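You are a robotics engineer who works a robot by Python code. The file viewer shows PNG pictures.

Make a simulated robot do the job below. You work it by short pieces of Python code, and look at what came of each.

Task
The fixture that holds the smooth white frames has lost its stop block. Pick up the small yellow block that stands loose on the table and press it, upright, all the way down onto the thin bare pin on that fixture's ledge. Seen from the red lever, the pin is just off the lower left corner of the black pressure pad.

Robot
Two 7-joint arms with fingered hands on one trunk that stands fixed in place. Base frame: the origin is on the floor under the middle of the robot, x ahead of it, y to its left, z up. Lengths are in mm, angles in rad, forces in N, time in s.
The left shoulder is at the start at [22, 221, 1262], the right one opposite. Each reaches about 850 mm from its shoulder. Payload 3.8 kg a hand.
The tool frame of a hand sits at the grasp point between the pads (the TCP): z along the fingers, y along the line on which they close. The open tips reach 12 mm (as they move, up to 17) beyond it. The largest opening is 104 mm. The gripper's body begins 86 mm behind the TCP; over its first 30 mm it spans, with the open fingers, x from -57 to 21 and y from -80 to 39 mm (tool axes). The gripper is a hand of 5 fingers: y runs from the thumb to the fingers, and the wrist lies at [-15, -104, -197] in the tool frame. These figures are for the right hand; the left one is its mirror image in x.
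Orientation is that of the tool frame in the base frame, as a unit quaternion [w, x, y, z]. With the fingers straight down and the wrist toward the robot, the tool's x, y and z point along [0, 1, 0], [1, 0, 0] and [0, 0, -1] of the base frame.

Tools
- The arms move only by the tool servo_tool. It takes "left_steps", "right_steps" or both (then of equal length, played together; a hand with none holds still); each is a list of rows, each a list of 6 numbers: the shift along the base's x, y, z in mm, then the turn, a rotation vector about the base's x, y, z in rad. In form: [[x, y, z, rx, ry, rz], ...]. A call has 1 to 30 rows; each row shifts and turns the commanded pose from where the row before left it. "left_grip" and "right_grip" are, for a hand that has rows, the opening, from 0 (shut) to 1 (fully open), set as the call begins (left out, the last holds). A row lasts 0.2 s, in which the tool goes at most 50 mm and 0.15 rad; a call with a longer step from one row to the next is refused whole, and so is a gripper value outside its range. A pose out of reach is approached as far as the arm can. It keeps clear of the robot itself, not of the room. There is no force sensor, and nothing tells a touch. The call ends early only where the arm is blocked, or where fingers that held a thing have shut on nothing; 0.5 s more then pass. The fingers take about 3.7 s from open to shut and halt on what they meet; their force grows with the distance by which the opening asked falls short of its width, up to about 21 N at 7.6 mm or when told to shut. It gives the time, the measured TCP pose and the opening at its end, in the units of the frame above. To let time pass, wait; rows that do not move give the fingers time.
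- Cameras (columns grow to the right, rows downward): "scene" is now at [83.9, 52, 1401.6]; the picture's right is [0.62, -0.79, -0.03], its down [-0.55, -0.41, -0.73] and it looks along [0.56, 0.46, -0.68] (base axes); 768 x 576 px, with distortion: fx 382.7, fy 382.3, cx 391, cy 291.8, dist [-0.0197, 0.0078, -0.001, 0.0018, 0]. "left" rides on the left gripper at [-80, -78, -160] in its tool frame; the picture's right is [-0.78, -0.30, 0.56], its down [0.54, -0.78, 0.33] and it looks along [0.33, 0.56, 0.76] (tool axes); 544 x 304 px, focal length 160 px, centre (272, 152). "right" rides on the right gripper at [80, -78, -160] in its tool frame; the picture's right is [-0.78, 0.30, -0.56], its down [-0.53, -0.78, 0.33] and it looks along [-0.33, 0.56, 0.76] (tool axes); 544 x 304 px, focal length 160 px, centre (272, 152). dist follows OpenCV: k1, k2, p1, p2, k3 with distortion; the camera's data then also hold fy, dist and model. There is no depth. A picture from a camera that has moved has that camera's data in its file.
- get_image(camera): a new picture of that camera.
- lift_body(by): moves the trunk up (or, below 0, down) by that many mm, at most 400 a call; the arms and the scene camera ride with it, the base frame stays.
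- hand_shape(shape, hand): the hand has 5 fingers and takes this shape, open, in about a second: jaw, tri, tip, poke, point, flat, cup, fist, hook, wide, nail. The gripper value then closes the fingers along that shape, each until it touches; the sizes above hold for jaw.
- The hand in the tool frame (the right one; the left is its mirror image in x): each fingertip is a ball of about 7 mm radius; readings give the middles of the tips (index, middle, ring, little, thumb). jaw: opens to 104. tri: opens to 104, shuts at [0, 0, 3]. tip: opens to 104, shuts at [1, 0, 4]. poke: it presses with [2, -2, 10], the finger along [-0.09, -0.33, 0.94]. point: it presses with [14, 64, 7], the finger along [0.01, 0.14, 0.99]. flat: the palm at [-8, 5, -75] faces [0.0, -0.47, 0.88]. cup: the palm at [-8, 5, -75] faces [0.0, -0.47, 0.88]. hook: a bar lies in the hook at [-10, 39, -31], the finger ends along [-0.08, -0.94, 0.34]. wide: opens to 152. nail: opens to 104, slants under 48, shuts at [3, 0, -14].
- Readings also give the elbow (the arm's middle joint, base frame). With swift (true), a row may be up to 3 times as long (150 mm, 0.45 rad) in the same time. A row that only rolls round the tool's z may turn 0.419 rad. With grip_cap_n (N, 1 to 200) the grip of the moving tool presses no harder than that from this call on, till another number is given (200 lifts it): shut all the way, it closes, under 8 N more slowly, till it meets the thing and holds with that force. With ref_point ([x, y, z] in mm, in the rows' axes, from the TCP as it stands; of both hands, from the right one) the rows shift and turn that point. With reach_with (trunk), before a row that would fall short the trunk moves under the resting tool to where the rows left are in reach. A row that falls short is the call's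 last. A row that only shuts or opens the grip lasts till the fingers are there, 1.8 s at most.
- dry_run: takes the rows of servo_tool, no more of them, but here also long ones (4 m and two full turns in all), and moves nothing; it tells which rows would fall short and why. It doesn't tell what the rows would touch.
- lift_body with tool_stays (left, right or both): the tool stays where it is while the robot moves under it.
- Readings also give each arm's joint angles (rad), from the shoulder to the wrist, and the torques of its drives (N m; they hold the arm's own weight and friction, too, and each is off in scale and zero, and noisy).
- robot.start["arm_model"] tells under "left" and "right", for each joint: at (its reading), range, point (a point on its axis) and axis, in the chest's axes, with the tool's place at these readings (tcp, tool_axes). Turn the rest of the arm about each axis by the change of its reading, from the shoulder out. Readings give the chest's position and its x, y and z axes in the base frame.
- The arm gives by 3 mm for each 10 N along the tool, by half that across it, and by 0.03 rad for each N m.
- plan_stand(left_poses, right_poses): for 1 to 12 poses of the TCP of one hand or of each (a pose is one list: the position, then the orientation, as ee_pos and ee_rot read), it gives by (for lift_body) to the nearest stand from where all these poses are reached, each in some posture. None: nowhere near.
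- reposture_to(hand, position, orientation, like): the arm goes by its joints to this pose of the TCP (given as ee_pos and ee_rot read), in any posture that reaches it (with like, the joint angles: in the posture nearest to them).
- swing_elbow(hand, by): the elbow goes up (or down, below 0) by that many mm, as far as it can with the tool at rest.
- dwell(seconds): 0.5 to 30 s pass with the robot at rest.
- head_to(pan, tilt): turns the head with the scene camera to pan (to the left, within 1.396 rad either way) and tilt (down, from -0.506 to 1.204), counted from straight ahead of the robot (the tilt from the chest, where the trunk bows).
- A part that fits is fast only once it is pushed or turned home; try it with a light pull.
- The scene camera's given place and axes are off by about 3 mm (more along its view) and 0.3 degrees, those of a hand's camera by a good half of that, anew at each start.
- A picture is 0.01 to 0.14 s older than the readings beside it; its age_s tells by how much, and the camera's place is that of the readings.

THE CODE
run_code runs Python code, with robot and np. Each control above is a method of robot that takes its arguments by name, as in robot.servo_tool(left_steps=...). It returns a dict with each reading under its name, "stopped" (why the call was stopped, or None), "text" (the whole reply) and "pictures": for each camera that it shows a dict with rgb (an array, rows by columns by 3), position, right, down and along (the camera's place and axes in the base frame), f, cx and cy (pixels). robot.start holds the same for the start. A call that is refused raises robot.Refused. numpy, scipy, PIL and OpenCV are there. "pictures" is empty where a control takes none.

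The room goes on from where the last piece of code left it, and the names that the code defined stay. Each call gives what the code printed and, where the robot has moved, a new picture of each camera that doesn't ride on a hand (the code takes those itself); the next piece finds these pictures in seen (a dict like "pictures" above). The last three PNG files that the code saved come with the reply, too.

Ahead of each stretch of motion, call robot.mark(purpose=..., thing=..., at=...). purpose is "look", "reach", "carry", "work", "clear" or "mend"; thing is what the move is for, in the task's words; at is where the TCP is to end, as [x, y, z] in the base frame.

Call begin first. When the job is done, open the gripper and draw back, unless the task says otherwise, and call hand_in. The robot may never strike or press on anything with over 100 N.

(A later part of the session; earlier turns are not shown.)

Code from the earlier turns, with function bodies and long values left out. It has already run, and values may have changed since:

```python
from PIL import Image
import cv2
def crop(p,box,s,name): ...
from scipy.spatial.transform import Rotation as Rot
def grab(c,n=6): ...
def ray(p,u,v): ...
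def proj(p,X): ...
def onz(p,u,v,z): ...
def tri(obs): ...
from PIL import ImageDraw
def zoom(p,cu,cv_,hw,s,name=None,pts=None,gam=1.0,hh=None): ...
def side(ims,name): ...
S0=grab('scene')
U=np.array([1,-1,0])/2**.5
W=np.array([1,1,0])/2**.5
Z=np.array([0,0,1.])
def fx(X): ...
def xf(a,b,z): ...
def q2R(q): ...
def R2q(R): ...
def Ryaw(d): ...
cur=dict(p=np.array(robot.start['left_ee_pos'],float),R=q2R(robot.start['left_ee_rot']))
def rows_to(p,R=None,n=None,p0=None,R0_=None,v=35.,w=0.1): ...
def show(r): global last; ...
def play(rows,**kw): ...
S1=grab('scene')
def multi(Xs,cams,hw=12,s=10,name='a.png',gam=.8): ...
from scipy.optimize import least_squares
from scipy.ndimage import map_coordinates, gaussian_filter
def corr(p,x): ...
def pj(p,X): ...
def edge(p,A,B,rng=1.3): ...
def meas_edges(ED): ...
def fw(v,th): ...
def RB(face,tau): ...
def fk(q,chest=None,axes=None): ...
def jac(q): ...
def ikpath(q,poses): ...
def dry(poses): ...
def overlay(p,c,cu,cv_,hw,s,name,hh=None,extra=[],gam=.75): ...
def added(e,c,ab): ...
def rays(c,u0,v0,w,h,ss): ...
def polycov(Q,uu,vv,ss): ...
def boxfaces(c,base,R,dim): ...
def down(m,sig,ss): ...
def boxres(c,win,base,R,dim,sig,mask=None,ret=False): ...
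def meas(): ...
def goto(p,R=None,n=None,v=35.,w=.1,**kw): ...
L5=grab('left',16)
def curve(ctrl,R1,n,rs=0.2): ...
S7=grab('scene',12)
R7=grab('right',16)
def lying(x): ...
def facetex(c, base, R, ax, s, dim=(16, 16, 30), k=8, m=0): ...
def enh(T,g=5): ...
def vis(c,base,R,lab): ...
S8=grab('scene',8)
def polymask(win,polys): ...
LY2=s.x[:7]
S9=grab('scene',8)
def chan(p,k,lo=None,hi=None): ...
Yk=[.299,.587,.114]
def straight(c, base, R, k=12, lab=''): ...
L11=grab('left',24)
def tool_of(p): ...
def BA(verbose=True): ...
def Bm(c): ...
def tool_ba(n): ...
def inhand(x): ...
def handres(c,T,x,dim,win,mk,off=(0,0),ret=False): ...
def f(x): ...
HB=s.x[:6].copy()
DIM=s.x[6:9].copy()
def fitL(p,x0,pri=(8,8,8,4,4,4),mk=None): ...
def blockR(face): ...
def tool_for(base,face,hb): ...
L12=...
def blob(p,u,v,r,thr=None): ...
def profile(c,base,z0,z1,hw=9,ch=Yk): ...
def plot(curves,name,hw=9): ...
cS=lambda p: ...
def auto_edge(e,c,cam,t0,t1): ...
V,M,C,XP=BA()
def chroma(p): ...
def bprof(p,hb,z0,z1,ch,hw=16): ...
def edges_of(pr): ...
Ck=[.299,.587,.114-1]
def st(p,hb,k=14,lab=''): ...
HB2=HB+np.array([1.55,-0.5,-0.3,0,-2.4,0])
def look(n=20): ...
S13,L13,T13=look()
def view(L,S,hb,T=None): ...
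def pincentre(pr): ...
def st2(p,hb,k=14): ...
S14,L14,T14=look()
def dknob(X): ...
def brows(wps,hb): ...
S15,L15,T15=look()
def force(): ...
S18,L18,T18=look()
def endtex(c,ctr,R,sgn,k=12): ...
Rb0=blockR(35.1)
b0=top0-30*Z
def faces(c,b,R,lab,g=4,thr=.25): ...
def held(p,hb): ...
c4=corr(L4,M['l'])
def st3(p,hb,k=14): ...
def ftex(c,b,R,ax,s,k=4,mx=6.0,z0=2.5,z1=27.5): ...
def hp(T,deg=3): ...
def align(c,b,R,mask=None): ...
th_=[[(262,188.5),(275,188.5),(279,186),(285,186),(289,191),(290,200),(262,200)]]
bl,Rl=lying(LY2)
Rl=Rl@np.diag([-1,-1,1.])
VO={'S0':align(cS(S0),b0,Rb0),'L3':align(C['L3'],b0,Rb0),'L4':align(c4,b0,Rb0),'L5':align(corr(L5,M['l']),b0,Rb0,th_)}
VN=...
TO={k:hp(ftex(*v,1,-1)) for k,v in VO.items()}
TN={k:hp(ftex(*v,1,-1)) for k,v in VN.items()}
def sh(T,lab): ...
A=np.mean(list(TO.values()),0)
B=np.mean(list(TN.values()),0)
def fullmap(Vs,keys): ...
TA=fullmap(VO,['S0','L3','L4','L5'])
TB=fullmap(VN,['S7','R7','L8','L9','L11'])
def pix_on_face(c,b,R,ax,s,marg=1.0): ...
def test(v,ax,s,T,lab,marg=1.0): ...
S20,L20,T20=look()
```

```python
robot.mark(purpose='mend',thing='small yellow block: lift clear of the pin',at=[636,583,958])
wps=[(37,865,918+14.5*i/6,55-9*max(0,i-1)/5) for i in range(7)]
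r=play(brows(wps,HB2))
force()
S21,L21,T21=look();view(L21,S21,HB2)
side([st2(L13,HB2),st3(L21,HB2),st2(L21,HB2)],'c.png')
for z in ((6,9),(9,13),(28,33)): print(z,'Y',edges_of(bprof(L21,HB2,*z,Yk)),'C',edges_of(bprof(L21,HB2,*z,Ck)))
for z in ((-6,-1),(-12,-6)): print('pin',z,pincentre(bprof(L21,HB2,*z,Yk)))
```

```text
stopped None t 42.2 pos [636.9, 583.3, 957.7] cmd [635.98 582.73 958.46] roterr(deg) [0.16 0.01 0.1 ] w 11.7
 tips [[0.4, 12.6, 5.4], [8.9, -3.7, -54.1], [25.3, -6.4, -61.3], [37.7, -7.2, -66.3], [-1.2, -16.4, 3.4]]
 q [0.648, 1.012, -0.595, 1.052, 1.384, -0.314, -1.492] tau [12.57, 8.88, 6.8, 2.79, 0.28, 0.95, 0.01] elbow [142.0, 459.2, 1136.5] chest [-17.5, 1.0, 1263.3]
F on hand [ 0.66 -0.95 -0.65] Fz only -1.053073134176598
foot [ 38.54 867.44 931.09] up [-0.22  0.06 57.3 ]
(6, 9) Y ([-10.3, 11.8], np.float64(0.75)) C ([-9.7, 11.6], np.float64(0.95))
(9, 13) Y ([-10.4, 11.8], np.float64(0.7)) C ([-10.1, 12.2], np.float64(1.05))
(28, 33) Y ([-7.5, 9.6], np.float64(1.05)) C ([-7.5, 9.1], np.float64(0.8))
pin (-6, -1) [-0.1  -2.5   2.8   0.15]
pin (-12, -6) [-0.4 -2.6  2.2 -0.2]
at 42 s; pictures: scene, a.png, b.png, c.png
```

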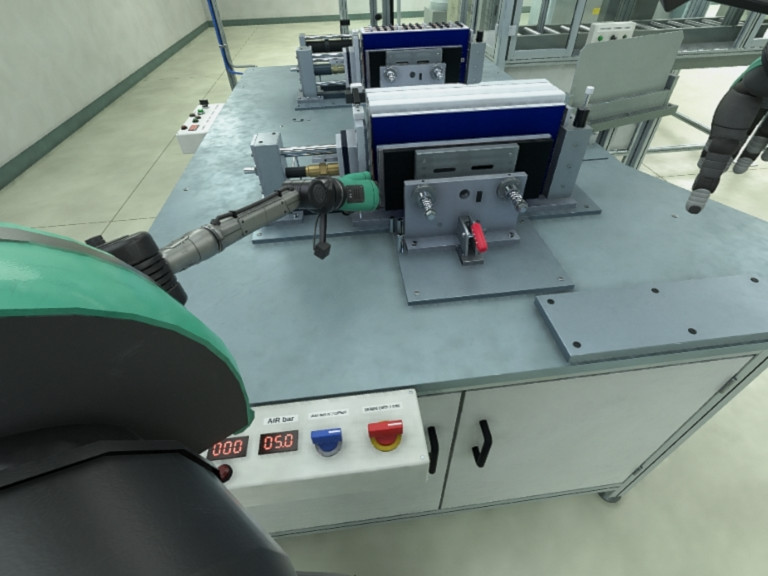

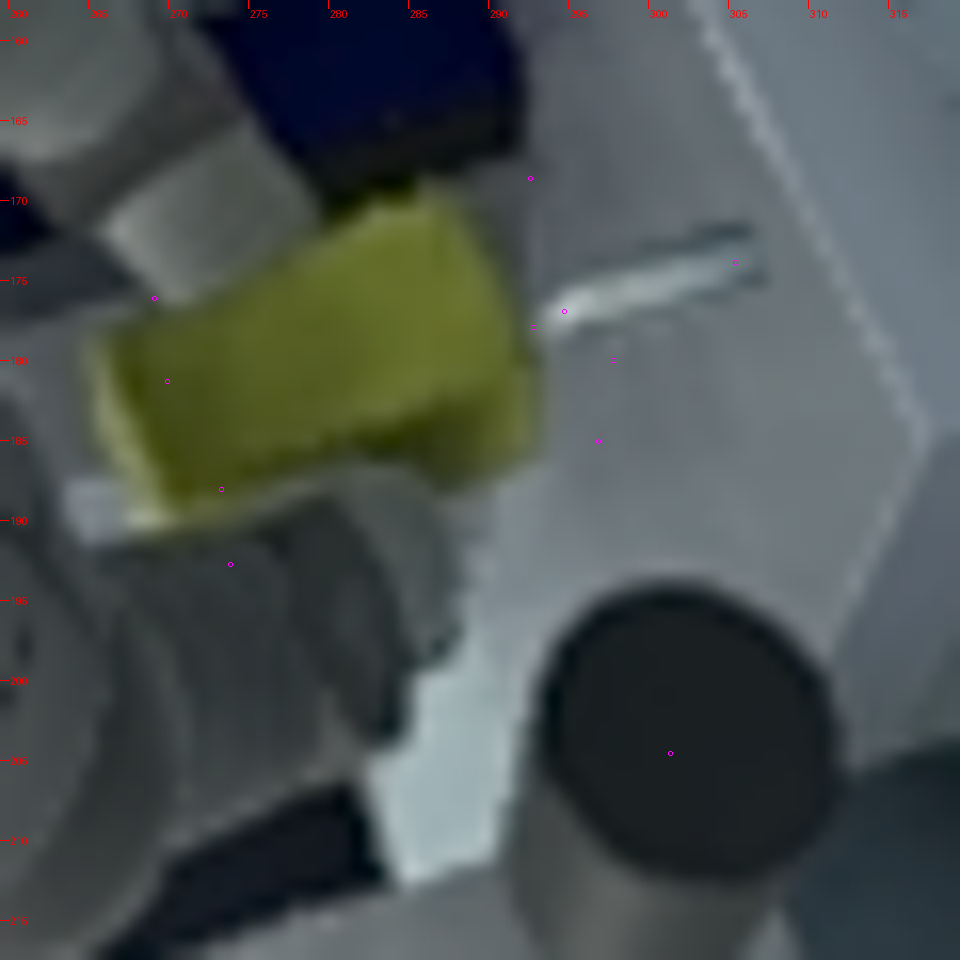

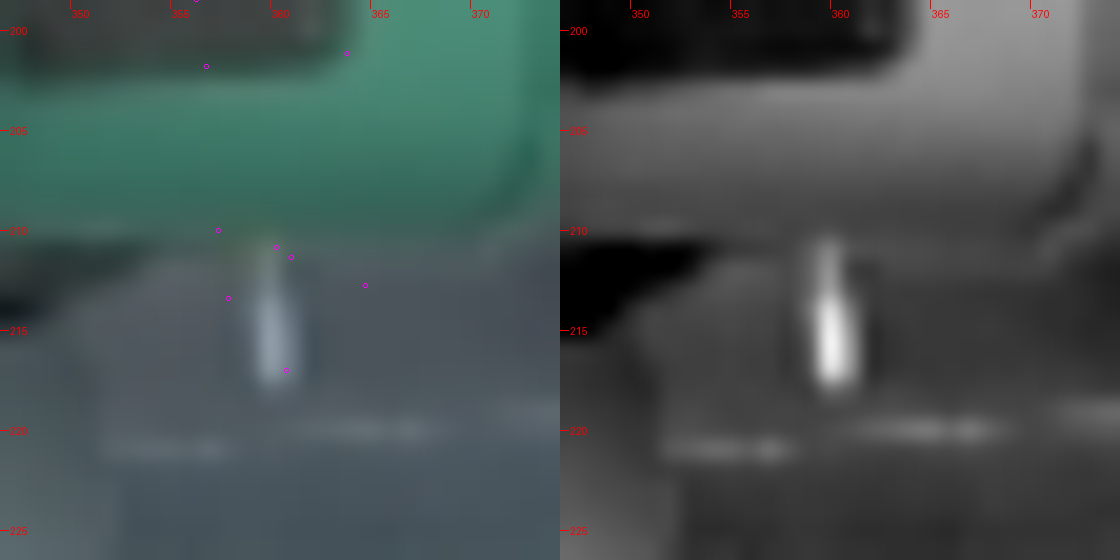

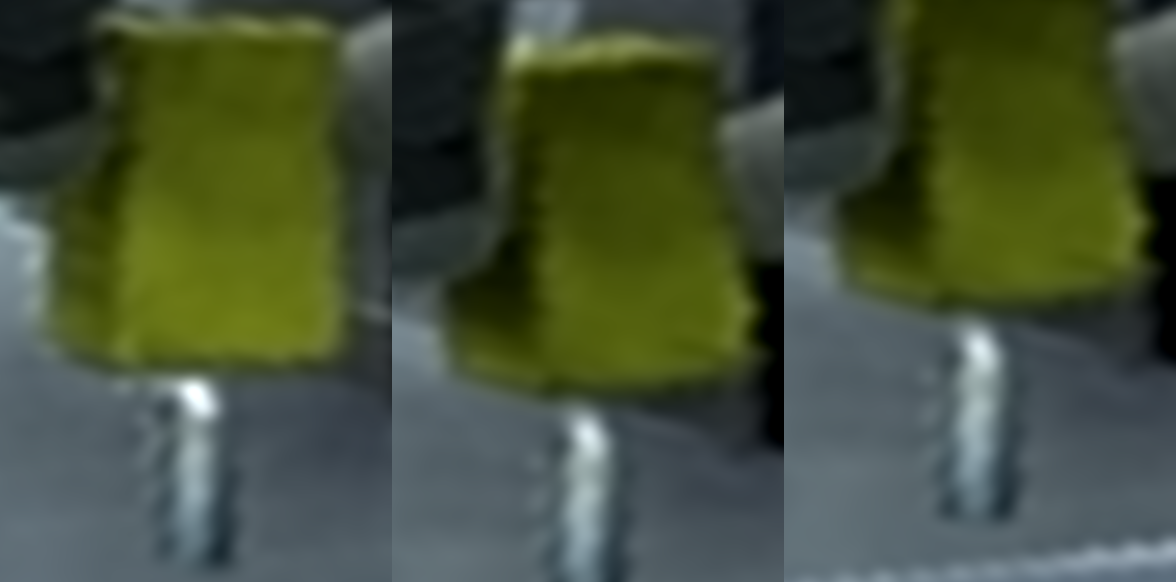

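```python
def fitH(p,x0,mask,win,pri=(1,30,1,3,1,3)):
    c=corr(p,M['l']);T=tool_of(p);mk=polymask(win,mask)
    def f(x):
        r=handres(c,T,x,[15.9,15.4,30],win,mk);n=len(r)//2;return np.r_[r[:n]*.15,r[n:],(x-x0)*pri]
    s=least_squares(f,x0,jac='3-point');return s.x
th2=[[(268,192),(275,188),(279,186),(285,186),(289,191),(290,200),(262,200)]]
w_=(261,165,41,30)
for n,p,dz in (('13',L13,0),('14',L14,0),('15',L15,0),('18',L18,.7),('20',L20,5),('21',L21,5)):
    x=fitH(p,HB2+[0,0,dz,0,0,0],th2,w_);print(n,x-HB2)
HB3=x
c,b,Rw=held(L21,HB3)
zoom(L21,283,180,24,18,'a.png',pts=np.concatenate(boxfaces(c,b,Rw,[15.9,15.4,30])),gam=.7)
side([st3(L13,HB2),st3(L21,HB3),st3(L20,HB3)],'b.png')
for z in ((1.5,5),(5,9),(9,13),(26,29)): print(z,'Y',edges_of(bprof(L21,HB3,*z,Yk)),'C',edges_of(bprof(L21,HB3,*z,Ck)))
```

```text
13 [-0.4   0.05 -0.37 -3.53  1.6  -1.36]
14 [ 0.25  0.06 -0.29 -2.54  0.06 -1.08]
15 [-0.54  0.01 -0.17  0.37 -0.29 -0.66]
18 [ 0.61  0.06  0.46 -1.04 -1.3   0.99]
20 [ 0.93  0.18  5.29 -2.79 -4.07  2.84]
21 [ 1.66  0.03  5.42 -4.17 -6.32  5.41]
(1.5, 5) Y ([-11.4, 10.9], np.float64(-0.25)) C ([-10.9, 11.3], np.float64(0.2))
(5, 9) Y ([-11.2, 11.0], np.float64(-0.1)) C ([-11.0, 11.1], np.float64(0.05))
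(9, 13) Y ([-7.5, 10.5], np.float64(1.5)) C ([-7.5, 10.6], np.float64(1.55))
(26, 29) Y ([-7.5, 13.0], np.float64(2.75)) C ([-7.5, 11.2], np.float64(1.85))
at 42 s; pictures: a.png, b.png
```

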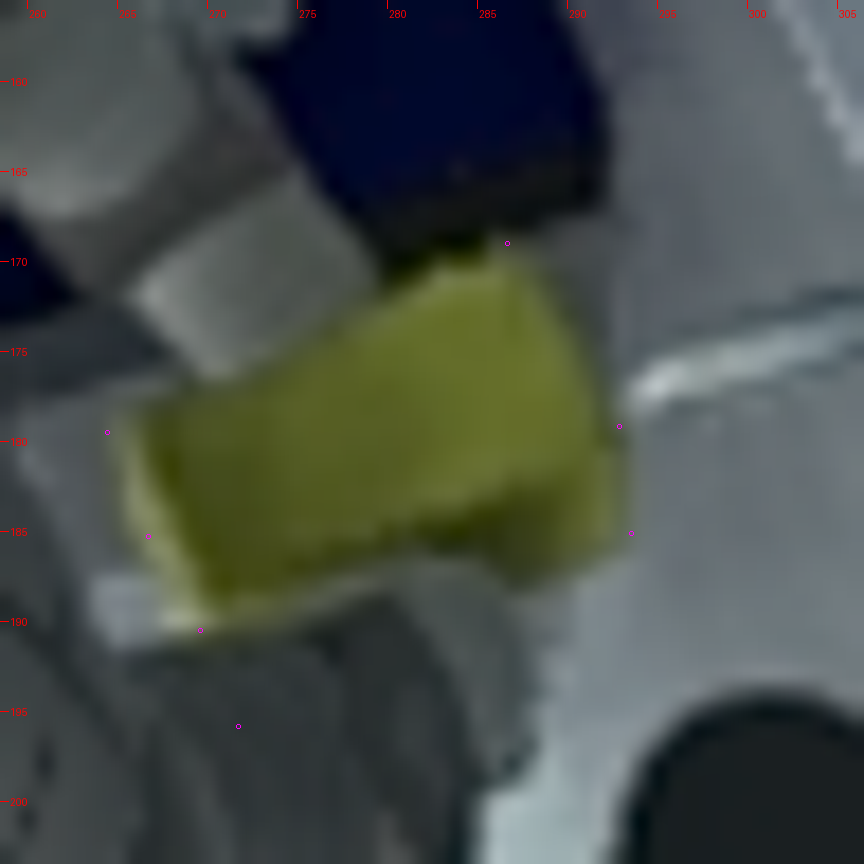

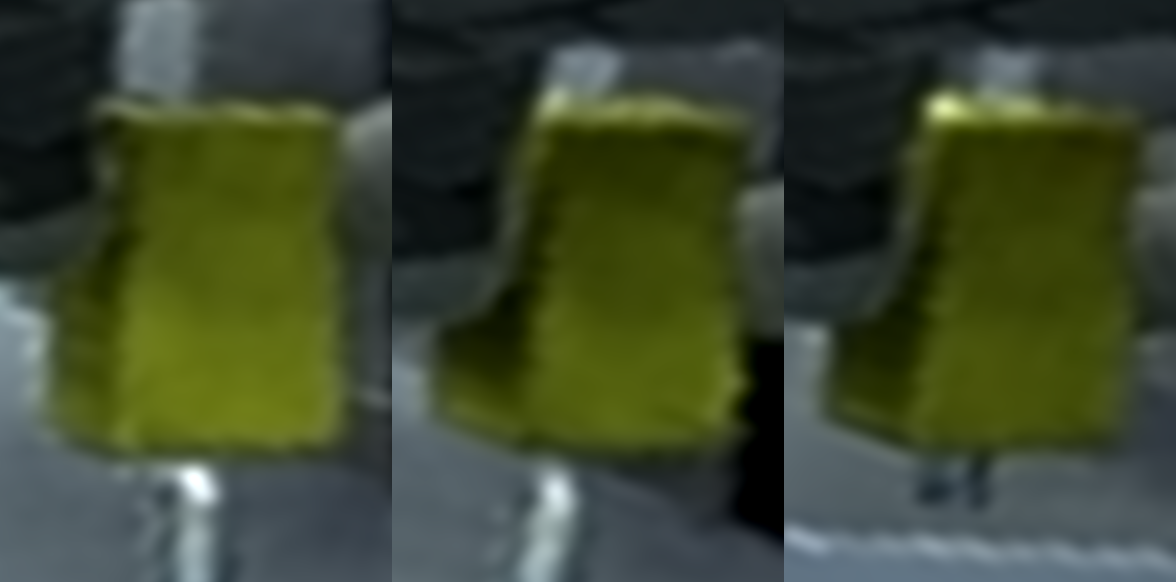

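```python
HB3=HB2+np.array([0.95,-1.25,5.4,-3.8,-4.0,4.5])
c,b,Rw=held(L21,HB3)
for z in ((1.5,5),(5,9),(26,29)): print(z,'Y',edges_of(bprof(L21,HB3,*z,Yk)),'C',edges_of(bprof(L21,HB3,*z,Ck)))
side([st3(L13,HB2),st3(L21,HB3)],'a.png')
# apparent lean in the picture for the fitted poses
for n,p,d in (('13',L13,[-0.4,0.05,-0.37,-3.53,1.6,-1.36]),('15',L15,[-0.54,0.01,-0.17,0.37,-0.29,-0.66]),('21',L21,[1.66,0.03,5.42,-4.17,-6.32,5.41]),('21b',L21,HB3-HB2)):
    c,b,Rw=held(p,HB2+np.array(d));n_=c['position']-b;n_[2]=0;n_/=np.linalg.norm(n_);print(n,'lean right',np.degrees(Rw[:,2]@np.cross(Z,n_)),'lean away',-np.degrees(Rw[:,2]@n_))
```

```text
(1.5, 5) Y ([-11.3, 10.7], np.float64(-0.3)) C ([-10.8, 11.1], np.float64(0.15))
(5, 9) Y ([-11.2, 10.9], np.float64(-0.15)) C ([-11.0, 11.1], np.float64(0.05))
(26, 29) Y ([-8.2, 12.6], np.float64(2.2)) C ([-7.5, 10.2], np.float64(1.35))
13 lean right -0.04460889714424813 lean away 3.644253781899882
15 lean right -0.5406453755692923 lean away -0.26839092523297203
21 lean right -7.595603165902341 lean away 0.93373471918442
21b lean right -5.369810607555972 lean away 1.6711251946880548
at 42 s; pictures: a.png
```

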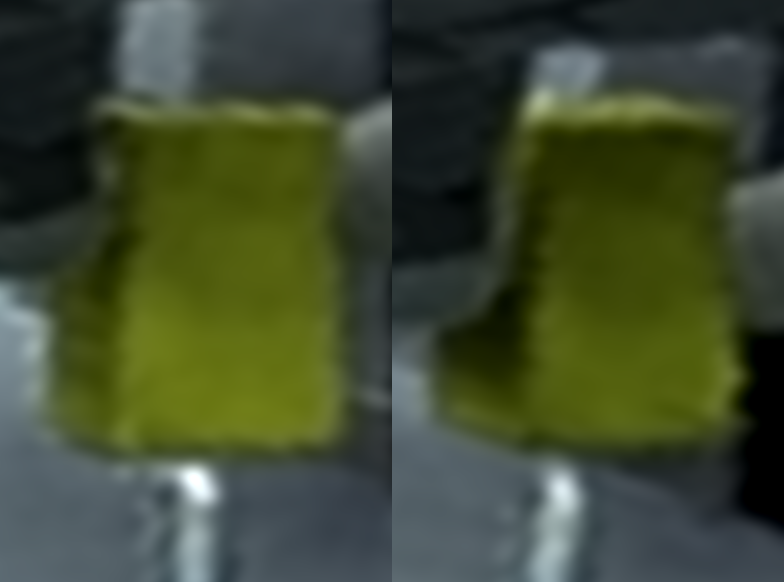

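```python
bt,Rt=inhand(HB2);PINc=cur['p']+cur['R'].apply(bt);print(fx(PINc))
tgt=np.r_[PINc[:2],PINc[2]+5.4]
p3,R3=tool_for(tgt,46,HB3)
r=play(rows_to(p3,R3,n=4))
S22,L22,T22=look();view(L22,S22,HB3)
side([st2(L13,HB2),st2(L22,HB3)],'c.png')
for z in ((1.5,5),(5,9),(26,29)): print(z,'Y',edges_of(bprof(L22,HB3,*z,Yk)),'C',edges_of(bprof(L22,HB3,*z,Ck)))
for z in ((-12,-6),(-18,-12)): print('pin',z,pincentre(bprof(L22,HB3,*z,Yk)))
print(fitH(L22,HB3,th2,w_)-HB3)
```

```text
[ 36.73 865.37 932.94]
stopped None t 43.4 pos [636.8, 582.1, 956.4] cmd [635.86 582.32 958.16] roterr(deg) [ 0.02 -0.05  0.02] w 12.9
 tips [[-1.0, 11.8, 3.3], [8.9, -3.7, -54.1], [25.3, -6.4, -61.3], [37.7, -7.2, -66.3], [0.2, -16.0, 3.0]]
 q [0.634, 1.007, -0.578, 1.044, 1.496, -0.321, -1.735] tau [12.07, 9.98, 6.38, 3.48, 0.19, 0.98, 0.13] elbow [137.3, 460.6, 1133.5] chest [-17.4, 1.0, 1263.4]
foot [ 37.87 865.46 936.68] up [ 0.02  0.01 57.3 ]
(1.5, 5) Y ([-12.0, 9.3], np.float64(-1.35)) C ([-11.4, 9.6], np.float64(-0.9))
(5, 9) Y ([-11.8, 9.4], np.float64(-1.2)) C ([-11.4, 9.7], np.float64(-0.85))
(26, 29) Y ([-7.5, 10.5], np.float64(1.5)) C ([-7.5, 10.5], np.float64(1.5))
pin (-12, -6) [ 0.6 -2.2  3.4  0.6]
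pin (-18, -12) [ 0.3 -2.1  2.5  0.2]
[-1.59  0.09  0.57  1.51  1.6  -4.15]
at 43 s; pictures: scene, a.png, b.png, c.png
```

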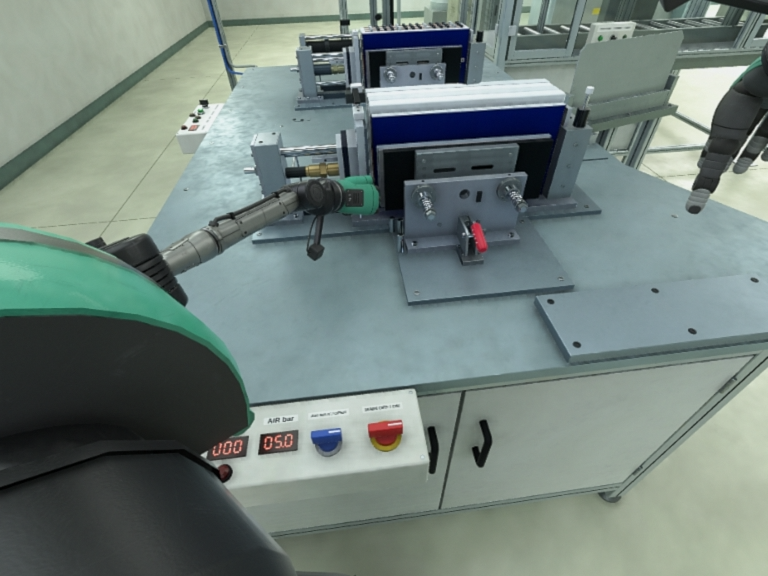

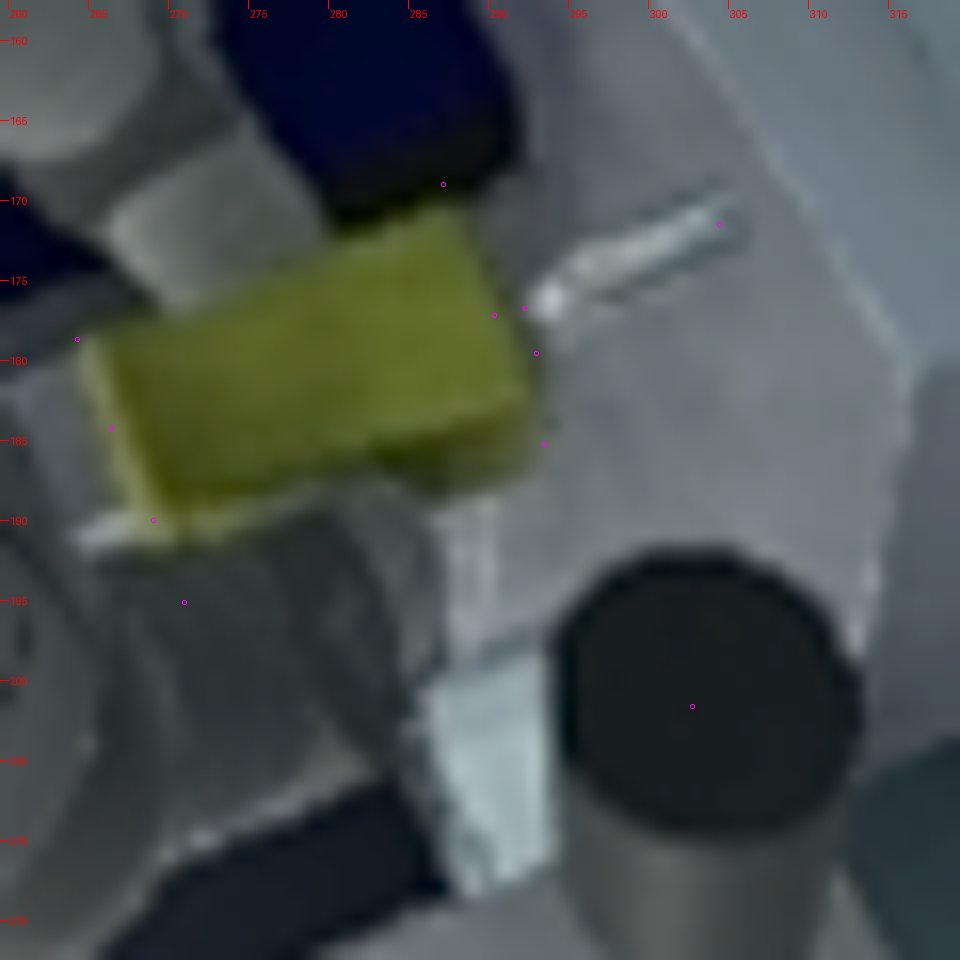

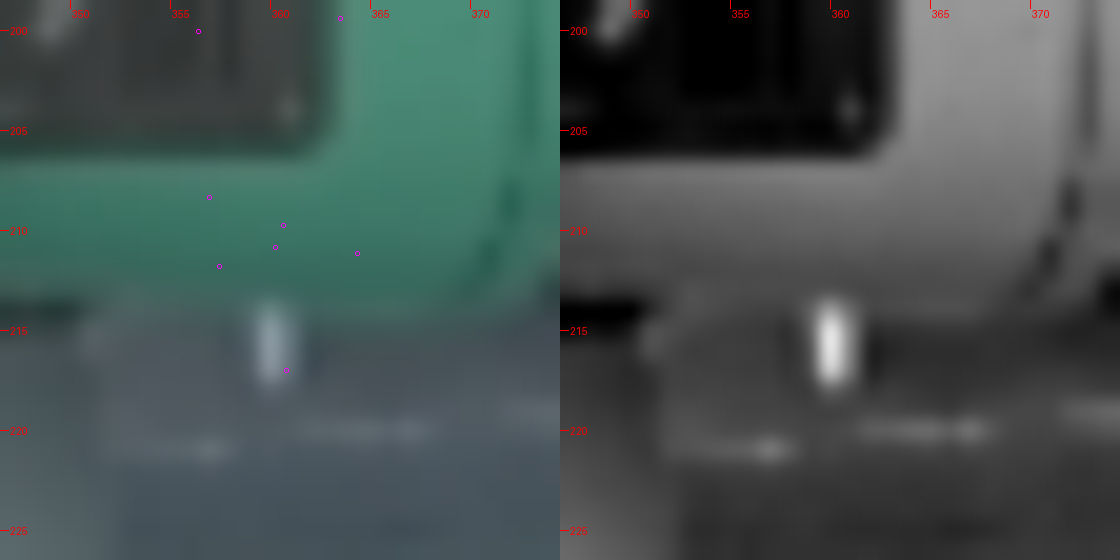

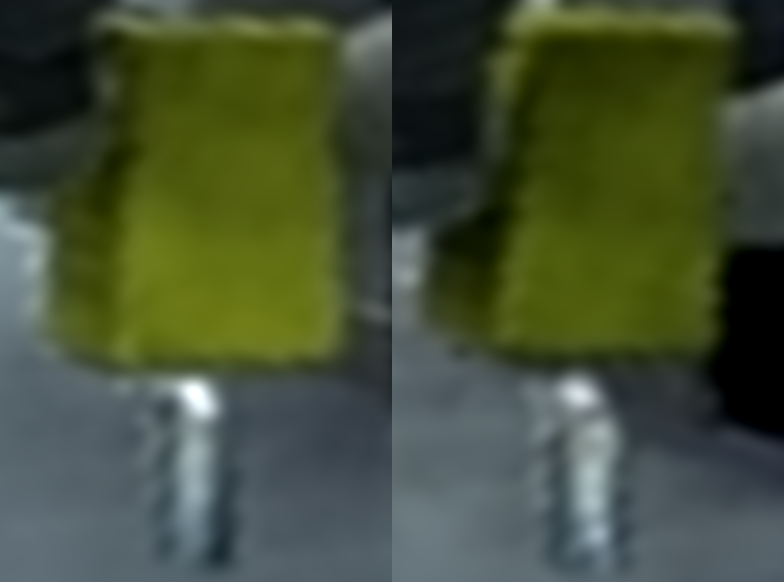

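```python
HB4=HB3+np.array([-1.4,0.3,0.5,1.0,2.0,-4.0])
robot.mark(purpose='work',thing='small yellow block onto the thin bare pin',at=[637,582,937])
tgt=np.r_[PINc[:2],937.3]+xf(.3,0,0)
p3,R3=tool_for(tgt,45.5,HB4)
r=play(rows_to(p3,R3,n=3))
S23,L23,T23=look()
side([st2(L13,HB2),st2(L22,HB4),st2(L23,HB4)],'c.png')
for z in ((1.5,5),(5,9),(26,29)): print(z,'Y',edges_of(bprof(L23,HB4,*z,Yk)),'C',edges_of(bprof(L23,HB4,*z,Ck)))
for z in ((-11,-5),(-17,-11)): print('pin',z,pincentre(bprof(L23,HB4,*z,Yk)))
print(fitH(L23,HB4,th2,w_)-HB4)
```

```text
stopped None t 44.3 pos [636.6, 581.5, 955.7] cmd [636.76 581.52 956.64] roterr(deg) [ 0.02 -0.1  -0.05] w 12.9
 tips [[-1.0, 11.8, 3.3], [8.9, -3.7, -54.1], [25.3, -6.4, -61.3], [37.7, -7.2, -66.3], [0.2, -16.0, 3.0]]
 q [0.634, 1.014, -0.602, 1.068, 1.328, -0.281, -1.491] tau [12.32, 9.02, 6.55, 3.27, 0.12, 1.07, 0.12] elbow [136.4, 457.8, 1133.8] chest [-17.5, 0.9, 1263.4]
(1.5, 5) Y ([-10.8, 10.2], np.float64(-0.3)) C ([-10.5, 10.5], np.float64(0.0))
(5, 9) Y ([-10.6, 10.3], np.float64(-0.15)) C ([-10.2, 10.7], np.float64(0.25))
(26, 29) Y ([-7.5, 11.1], np.float64(1.8)) C ([-7.5, 10.7], np.float64(1.6))
pin (-11, -5) [-0.  -2.6  2.6 -0. ]
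pin (-17, -11) [ 0.1 -2.6  2.4 -0.1]
[-0.27  0.09  0.28  0.89 -0.08 -1.48]
at 44 s; pictures: scene, c.png
```

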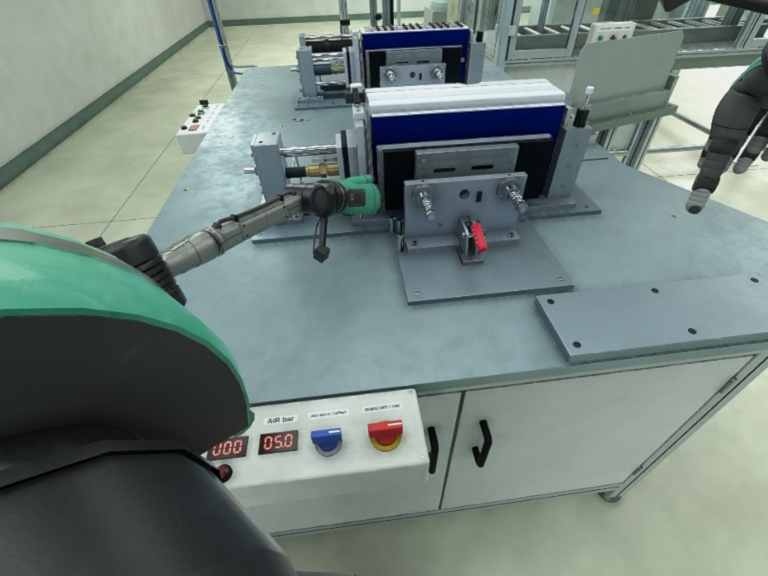

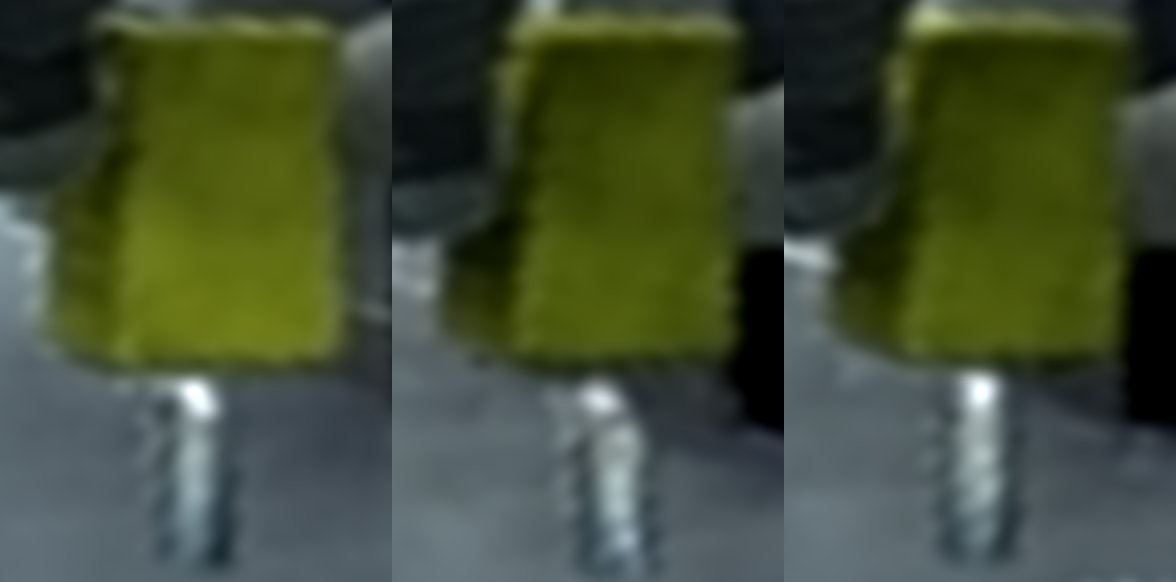

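```python
r=play([[0,0,-1.4,0,0,0]]*8)
force()
S24,L24,T24=look();view(L24,S24,HB4)
side([st2(L23,HB4),st2(L24,HB4)],'c.png')
print(fitH(L24,HB4,th2,w_)-HB4)
```

```text
stopped None t 46.3 pos [637.6, 580.9, 944.6] cmd [636.76 581.52 945.44] roterr(deg) [ 0.02 -0.1  -0.05] w 12.3
 tips [[-1.7, 12.9, 4.4], [8.9, -3.7, -54.1], [25.3, -6.4, -61.3], [37.7, -7.2, -66.3], [0.2, -16.0, 3.0]]
 q [0.634, 0.99, -0.604, 1.031, 1.381, -0.267, -1.564] tau [12.34, 8.73, 6.61, 2.91, 0.29, 1.15, 0.06] elbow [139.4, 458.7, 1131.8] chest [-17.5, 1.0, 1263.4]
F on hand [-0.65 -3.34  0.5 ] Fz only -1.1905743045400172
foot [ 38.04 865.54 925.34] up [-0.05 -0.01 57.3 ]
[ 0.34 -0.02  0.51 -0.83 -0.9  -1.3 ]
at 46 s; pictures: scene, a.png, b.png, c.png
```

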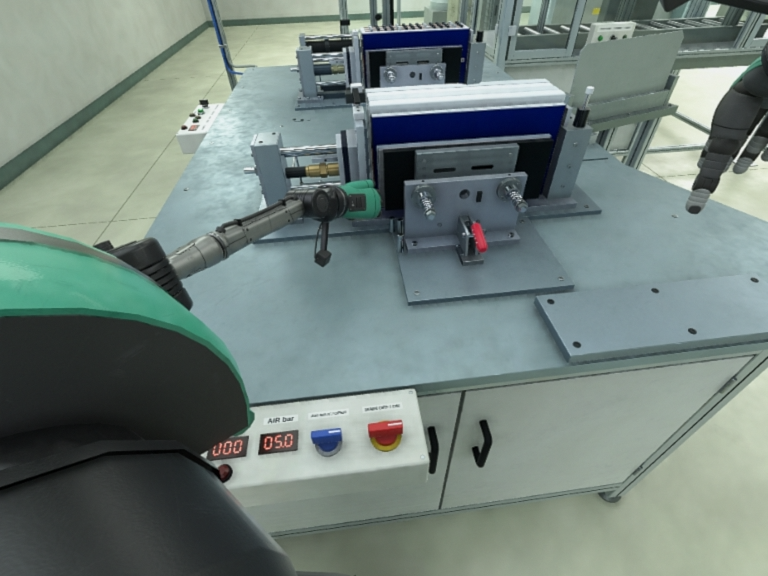

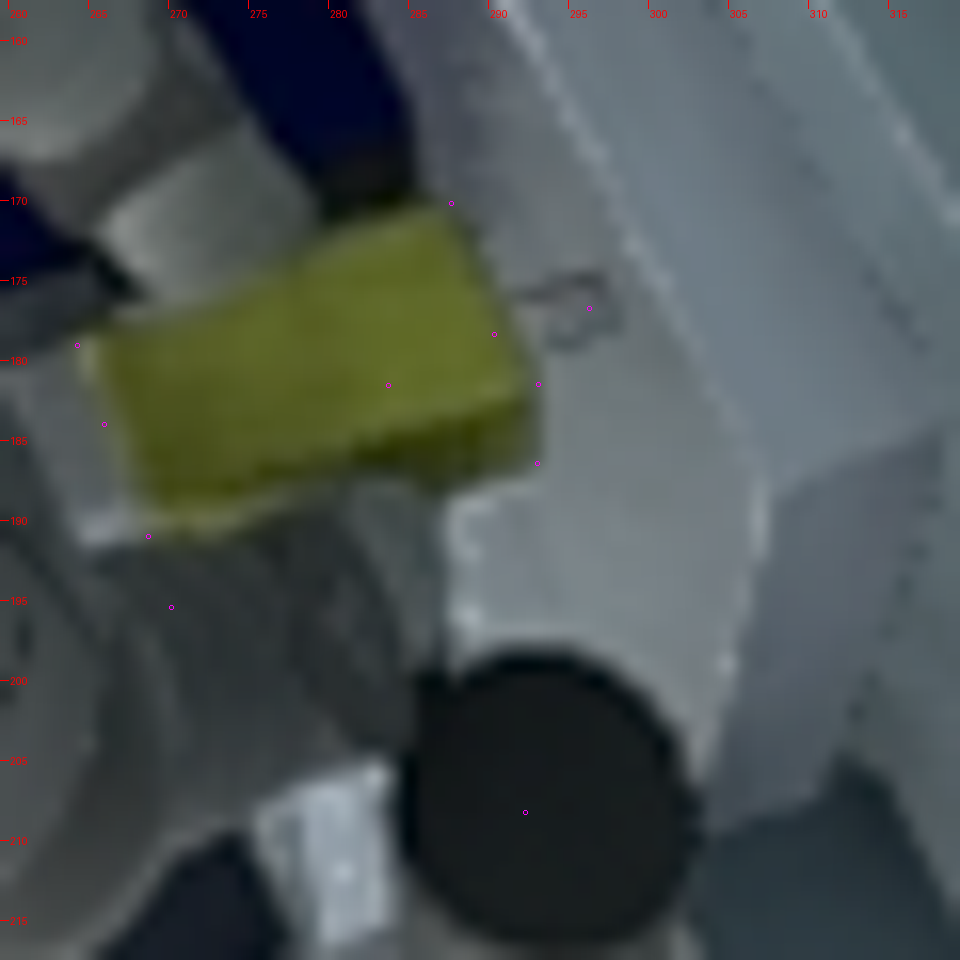

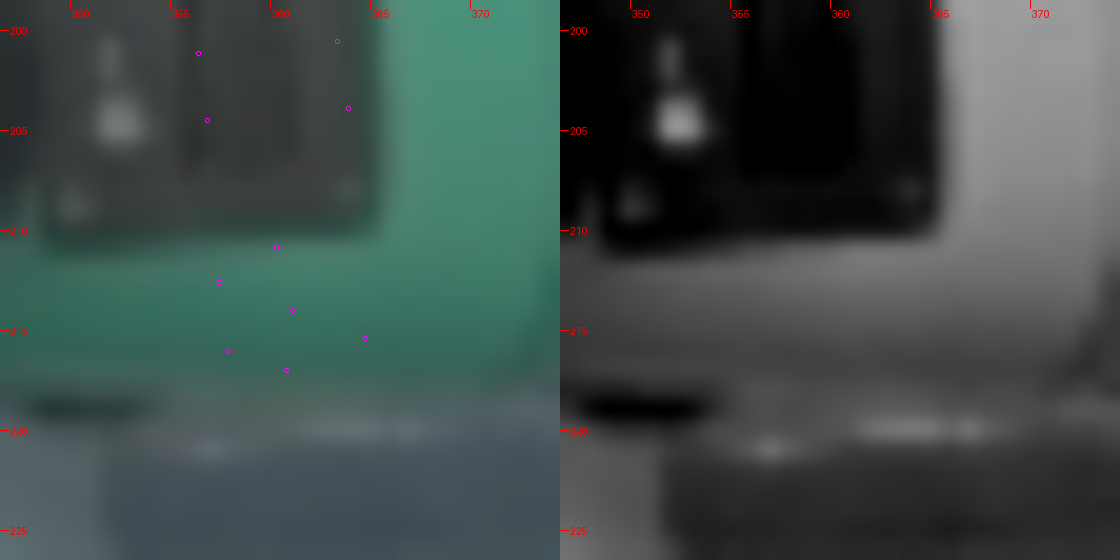

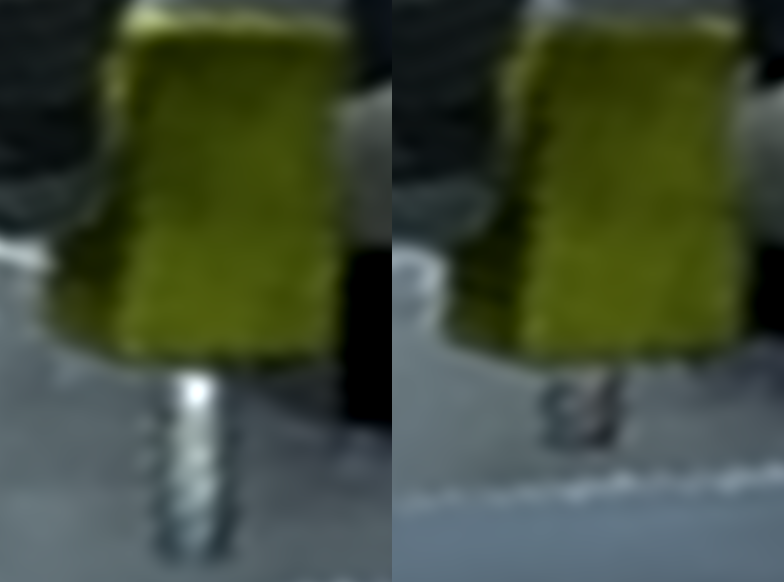

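```python
BOX=[(41,57,880,1000,952,1140),(20,41,893,1000,955,1073),(-3,21,896,1000,925,1073),(68,500,895,1000,915,1145),(78,500,850,900,945,1086),(91,500,839,900,945,1086),(121,400,766,787,900,1046),(135,190,680,770,985,1040),(-200,0,920,1000,900,1075),(-190,-130,895,1000,900,1087),(14,500,851,1000,890,918),(-400,500,300,1000,800,902),(95,125,720,835,890,950)]
def clear(p,R,SP):
    best=(1e9,None)
    X=p+R.apply(SP[:,:3]);Q=np.stack([X@U,X@W,X[:,2]],1)
    for j,B in enumerate(BOX):
        lo=np.array(B[0::2]);hi=np.array(B[1::2]);d=np.linalg.norm(np.maximum(0,np.maximum(lo-Q,Q-hi)),axis=1)-SP[:,3];i=np.argmin(d)
        if d[i]<best[0]: best=(round(float(d[i]),1),j,SP[i].tolist())
    d=np.hypot(np.maximum(0,np.hypot(Q[:,0]-4,Q[:,2]-938)-10.2),np.maximum(0,862.4-Q[:,1]))-SP[:,3];i=np.argmin(d)
    if d[i]<best[0]: best=(round(float(d[i]),1),'knob',SP[i].tolist())
    return best
def chain(*pts):
    return np.concatenate([np.linspace(a,b,5) for a,b in zip(pts[:-1],pts[1:])])
BODY=np.concatenate([chain((10,31,-80,11),(8,24,-34,10),(6,1,-32,9)),chain((30,26,-82,11),(27,21,-38,10),(25,-2,-38,9)),chain((48,15,-88,11),(42,14,-50,10),(39,-2,-46,9)),chain((-8,20,-92,17),(0,-60,-150,25),(15,-104,-197,45)),chain((42,10,-98,17),(30,-60,-150,25)),[(-85,-86,-171,26)]])
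POKE=np.concatenate([BODY,chain((-2,-2,3,7),(-10.6,29,-81,11)),chain((5,-15,-22,9),(-5,-35,-45,12),(0,-38,-80,18))])
TIP=np.concatenate([BODY,chain((0,17,4,7),(-1,23,-8,8),(-4.6,32,-33,9),(-10.6,29,-81,11)),chain((0,-17,3,7.5),(0,-26,-16,8.5),(0,-36,-50,14),(0,-38,-80,18))])
fd=np.array([.09,-.33,.94]);fd/=np.linalg.norm(fd)
TOP=xf(37,865,948)
Rnow=cur['R']
def pokeR(yaw,fl,lat):
    # y heads to 'yaw'; finger slants forward by fl, sideways by lat
    R=Ryaw(yaw);R0_=Rot.align_vectors([[0,0,1.]],[fd])[0]
    return R*Rot.from_euler('xy',[-fl,lat],degrees=True)*R0_
for yaw in (-15,0,15,30,45):
    for fl,lat in ((0,0),(10,0),(10,8),(15,10)):
        R=pokeR(yaw,fl,lat);p=TOP+7*Z-R.apply([-2,-2,3])
        print(yaw,fl,lat,'turn',round(np.degrees((R*Rnow.inv()).magnitude())),'finger',fx(R.apply(fd)),clear(p,R,POKE),'wrist',fx(p+R.apply([15,-104,-197])))
```

```text
-15 0 0 turn 71 finger [-0.  0. -1.] (-12.0, 2, [42.0, 10.0, -98.0, 17.0]) wrist [-119.97  812.89 1107.76]
-15 10 0 turn 72 finger [ 0.15  0.09 -0.98] (-10.2, 2, [43.5, 14.25, -59.5, 10.25]) wrist [-140.82  800.86 1077.31]
-15 10 8 turn 64 finger [ 0.08  0.21 -0.98] (-9.6, 2, [42.0, 14.0, -50.0, 10.0]) wrist [-132.14  785.84 1080.77]
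-15 15 10 turn 63 finger [ 0.14  0.27 -0.95] (-5.8, 2, [42.0, 14.0, -50.0, 10.0]) wrist [-140.01  779.56 1064.82]
0 0 0 turn 76 finger [ 0.  0. -1.] (-10.2, 2, [43.5, 14.25, -59.5, 10.25]) wrist [-101.14  774.04 1107.76]
0 10 0 turn 76 finger [ 0.12  0.12 -0.98] (-5.6, 2, [42.0, 14.0, -50.0, 10.0]) wrist [-118.16  757.02 1077.31]
0 10 8 turn 68 finger [ 0.03  0.22 -0.98] (-1.5, 0, [8.0, 24.0, -34.0, 10.0]) wrist [-105.89  744.76 1080.77]
0 15 10 turn 66 finger [ 0.06  0.3  -0.95] (2.5, 0, [8.0, 24.0, -34.0, 10.0]) wrist [-111.87  736.66 1064.82]
15 0 0 turn 83 finger [ 0. -0. -1.] (-2.9, 2, [27.0, 21.0, -38.0, 10.0]) wrist [ -72.89  741.39 1107.76]
15 10 0 turn 82 finger [ 0.09  0.15 -0.98] (3.7, 2, [27.0, 21.0, -38.0, 10.0]) wrist [ -84.92  720.55 1077.31]
15 10 8 turn 75 finger [-0.03  0.22 -0.98] (0.6, 0, [8.0, 24.0, -34.0, 10.0]) wrist [ -69.9   711.87 1080.77]
15 15 10 turn 72 finger [-0.02  0.31 -0.95] (4.0, 0, [8.0, 24.0, -34.0, 10.0]) wrist [ -73.58  702.5  1064.82]
30 0 0 turn 92 finger [-0. -0. -1.] (2.4, 1, [8.0, 24.0, -34.0, 10.0]) wrist [ -37.15  717.16 1107.76]
30 10 0 turn 89 finger [ 0.04  0.17 -0.98] (7.3, 0, [8.0, 24.0, -34.0, 10.0]) wrist [ -43.38  693.91 1077.31]
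30 10 8 turn 83 finger [-0.09  0.2  -0.98] (2.9, 0, [8.0, 24.0, -34.0, 10.0]) wrist [ -26.63  689.42 1080.77]
30 15 10 turn 80 finger [-0.1   0.29 -0.95] (5.6, 0, [8.0, 24.0, -34.0, 10.0]) wrist [ -27.75  679.42 1064.82]
45 0 0 turn 101 finger [ 0.  0. -1.] (3.0, 0, [-10.6, 29.0, -81.0, 11.0]) wrist [   3.64  703.   1107.76]
45 10 0 turn 98 finger [-0.    0.17 -0.98] (8.5, 0, [-2.0, -2.0, 3.0, 7.0]) wrist [   3.64  678.94 1077.31]
45 10 8 turn 93 finger [-0.14  0.17 -0.98] (-0.3, 7, [-85.0, -86.0, -171.0, 26.0]) wrist [  20.98  678.94 1080.77]
45 15 10 turn 90 finger [-0.17  0.26 -0.95] (-12.4, 7, [-85.0, -86.0, -171.0, 26.0]) wrist [  22.49  668.98 1064.82]
at 46 s; pictures: none, as the robot has not moved
```

```python
wps=[(37-.4*min(1,i/2),865,927-11.2*i/7,45.5+6.5*min(1,i/4)) for i in range(8)]
r=play(brows(wps,HB4));force()
S25,L25,T25=look(10)
robot.mark(purpose='clear',thing='small yellow block',at=[610,555,985])
r=play([[0.2,-0.2,.7,0,0,0],[0.2,-0.2,.7,0,0,0],[0,0,.6,0,0,0]],left_grip=0.2);force()
S26,L26,T26=look();view(L26,S26,HB4)
side([st3(L24,HB4),st3(L25,HB4),st3(L26,HB4)],'c.png')
```

```text
stopped None t 47.9 pos [637.5, 581.0, 936.3] cmd [636.96 581.68 934.24] roterr(deg) [ 0.02 -0.13  0.1 ] w 11.9
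 tips [[0.6, 12.8, 4.7], [8.9, -3.7, -54.1], [25.3, -6.4, -61.3], [37.7, -7.2, -66.3], [0.2, -16.0, 3.0]]
 q [0.597, 0.918, -0.522, 1.042, 0.827, -0.286, -1.063] tau [10.31, 7.75, 4.59, 2.44, 0.18, 0.51, 0.16] elbow [141.9, 441.7, 1115.3] chest [-18.6, 0.4, 1263.9]
F on hand [-1.71 -5.46  5.14] Fz only 2.510830903488249
stopped None t 49.8 pos [639.5, 580.8, 933.7] cmd [637.36 581.28 936.24] roterr(deg) [-0.16  0.14 -0.07] w 21.5
 tips [[0.4, 17.6, 3.4], [9.1, -3.5, -54.1], [25.3, -6.4, -61.3], [37.7, -7.2, -66.3], [-1.7, -18.6, 2.1]]
 q [0.597, 0.915, -0.52, 1.045, 0.822, -0.29, -1.058] tau [12.05, 11.23, 6.53, 2.16, -0.21, 0.93, 0.04] elbow [140.8, 444.5, 1116.4] chest [-16.9, 0.9, 1264.1]
F on hand [ 2.41 -3.61 -0.08] Fz only -0.9488335702370064
foot [ 39.33 866.1  915.12] up [-0.02  0.19 57.3 ]
at 50 s; pictures: scene, a.png, b.png, c.png
```

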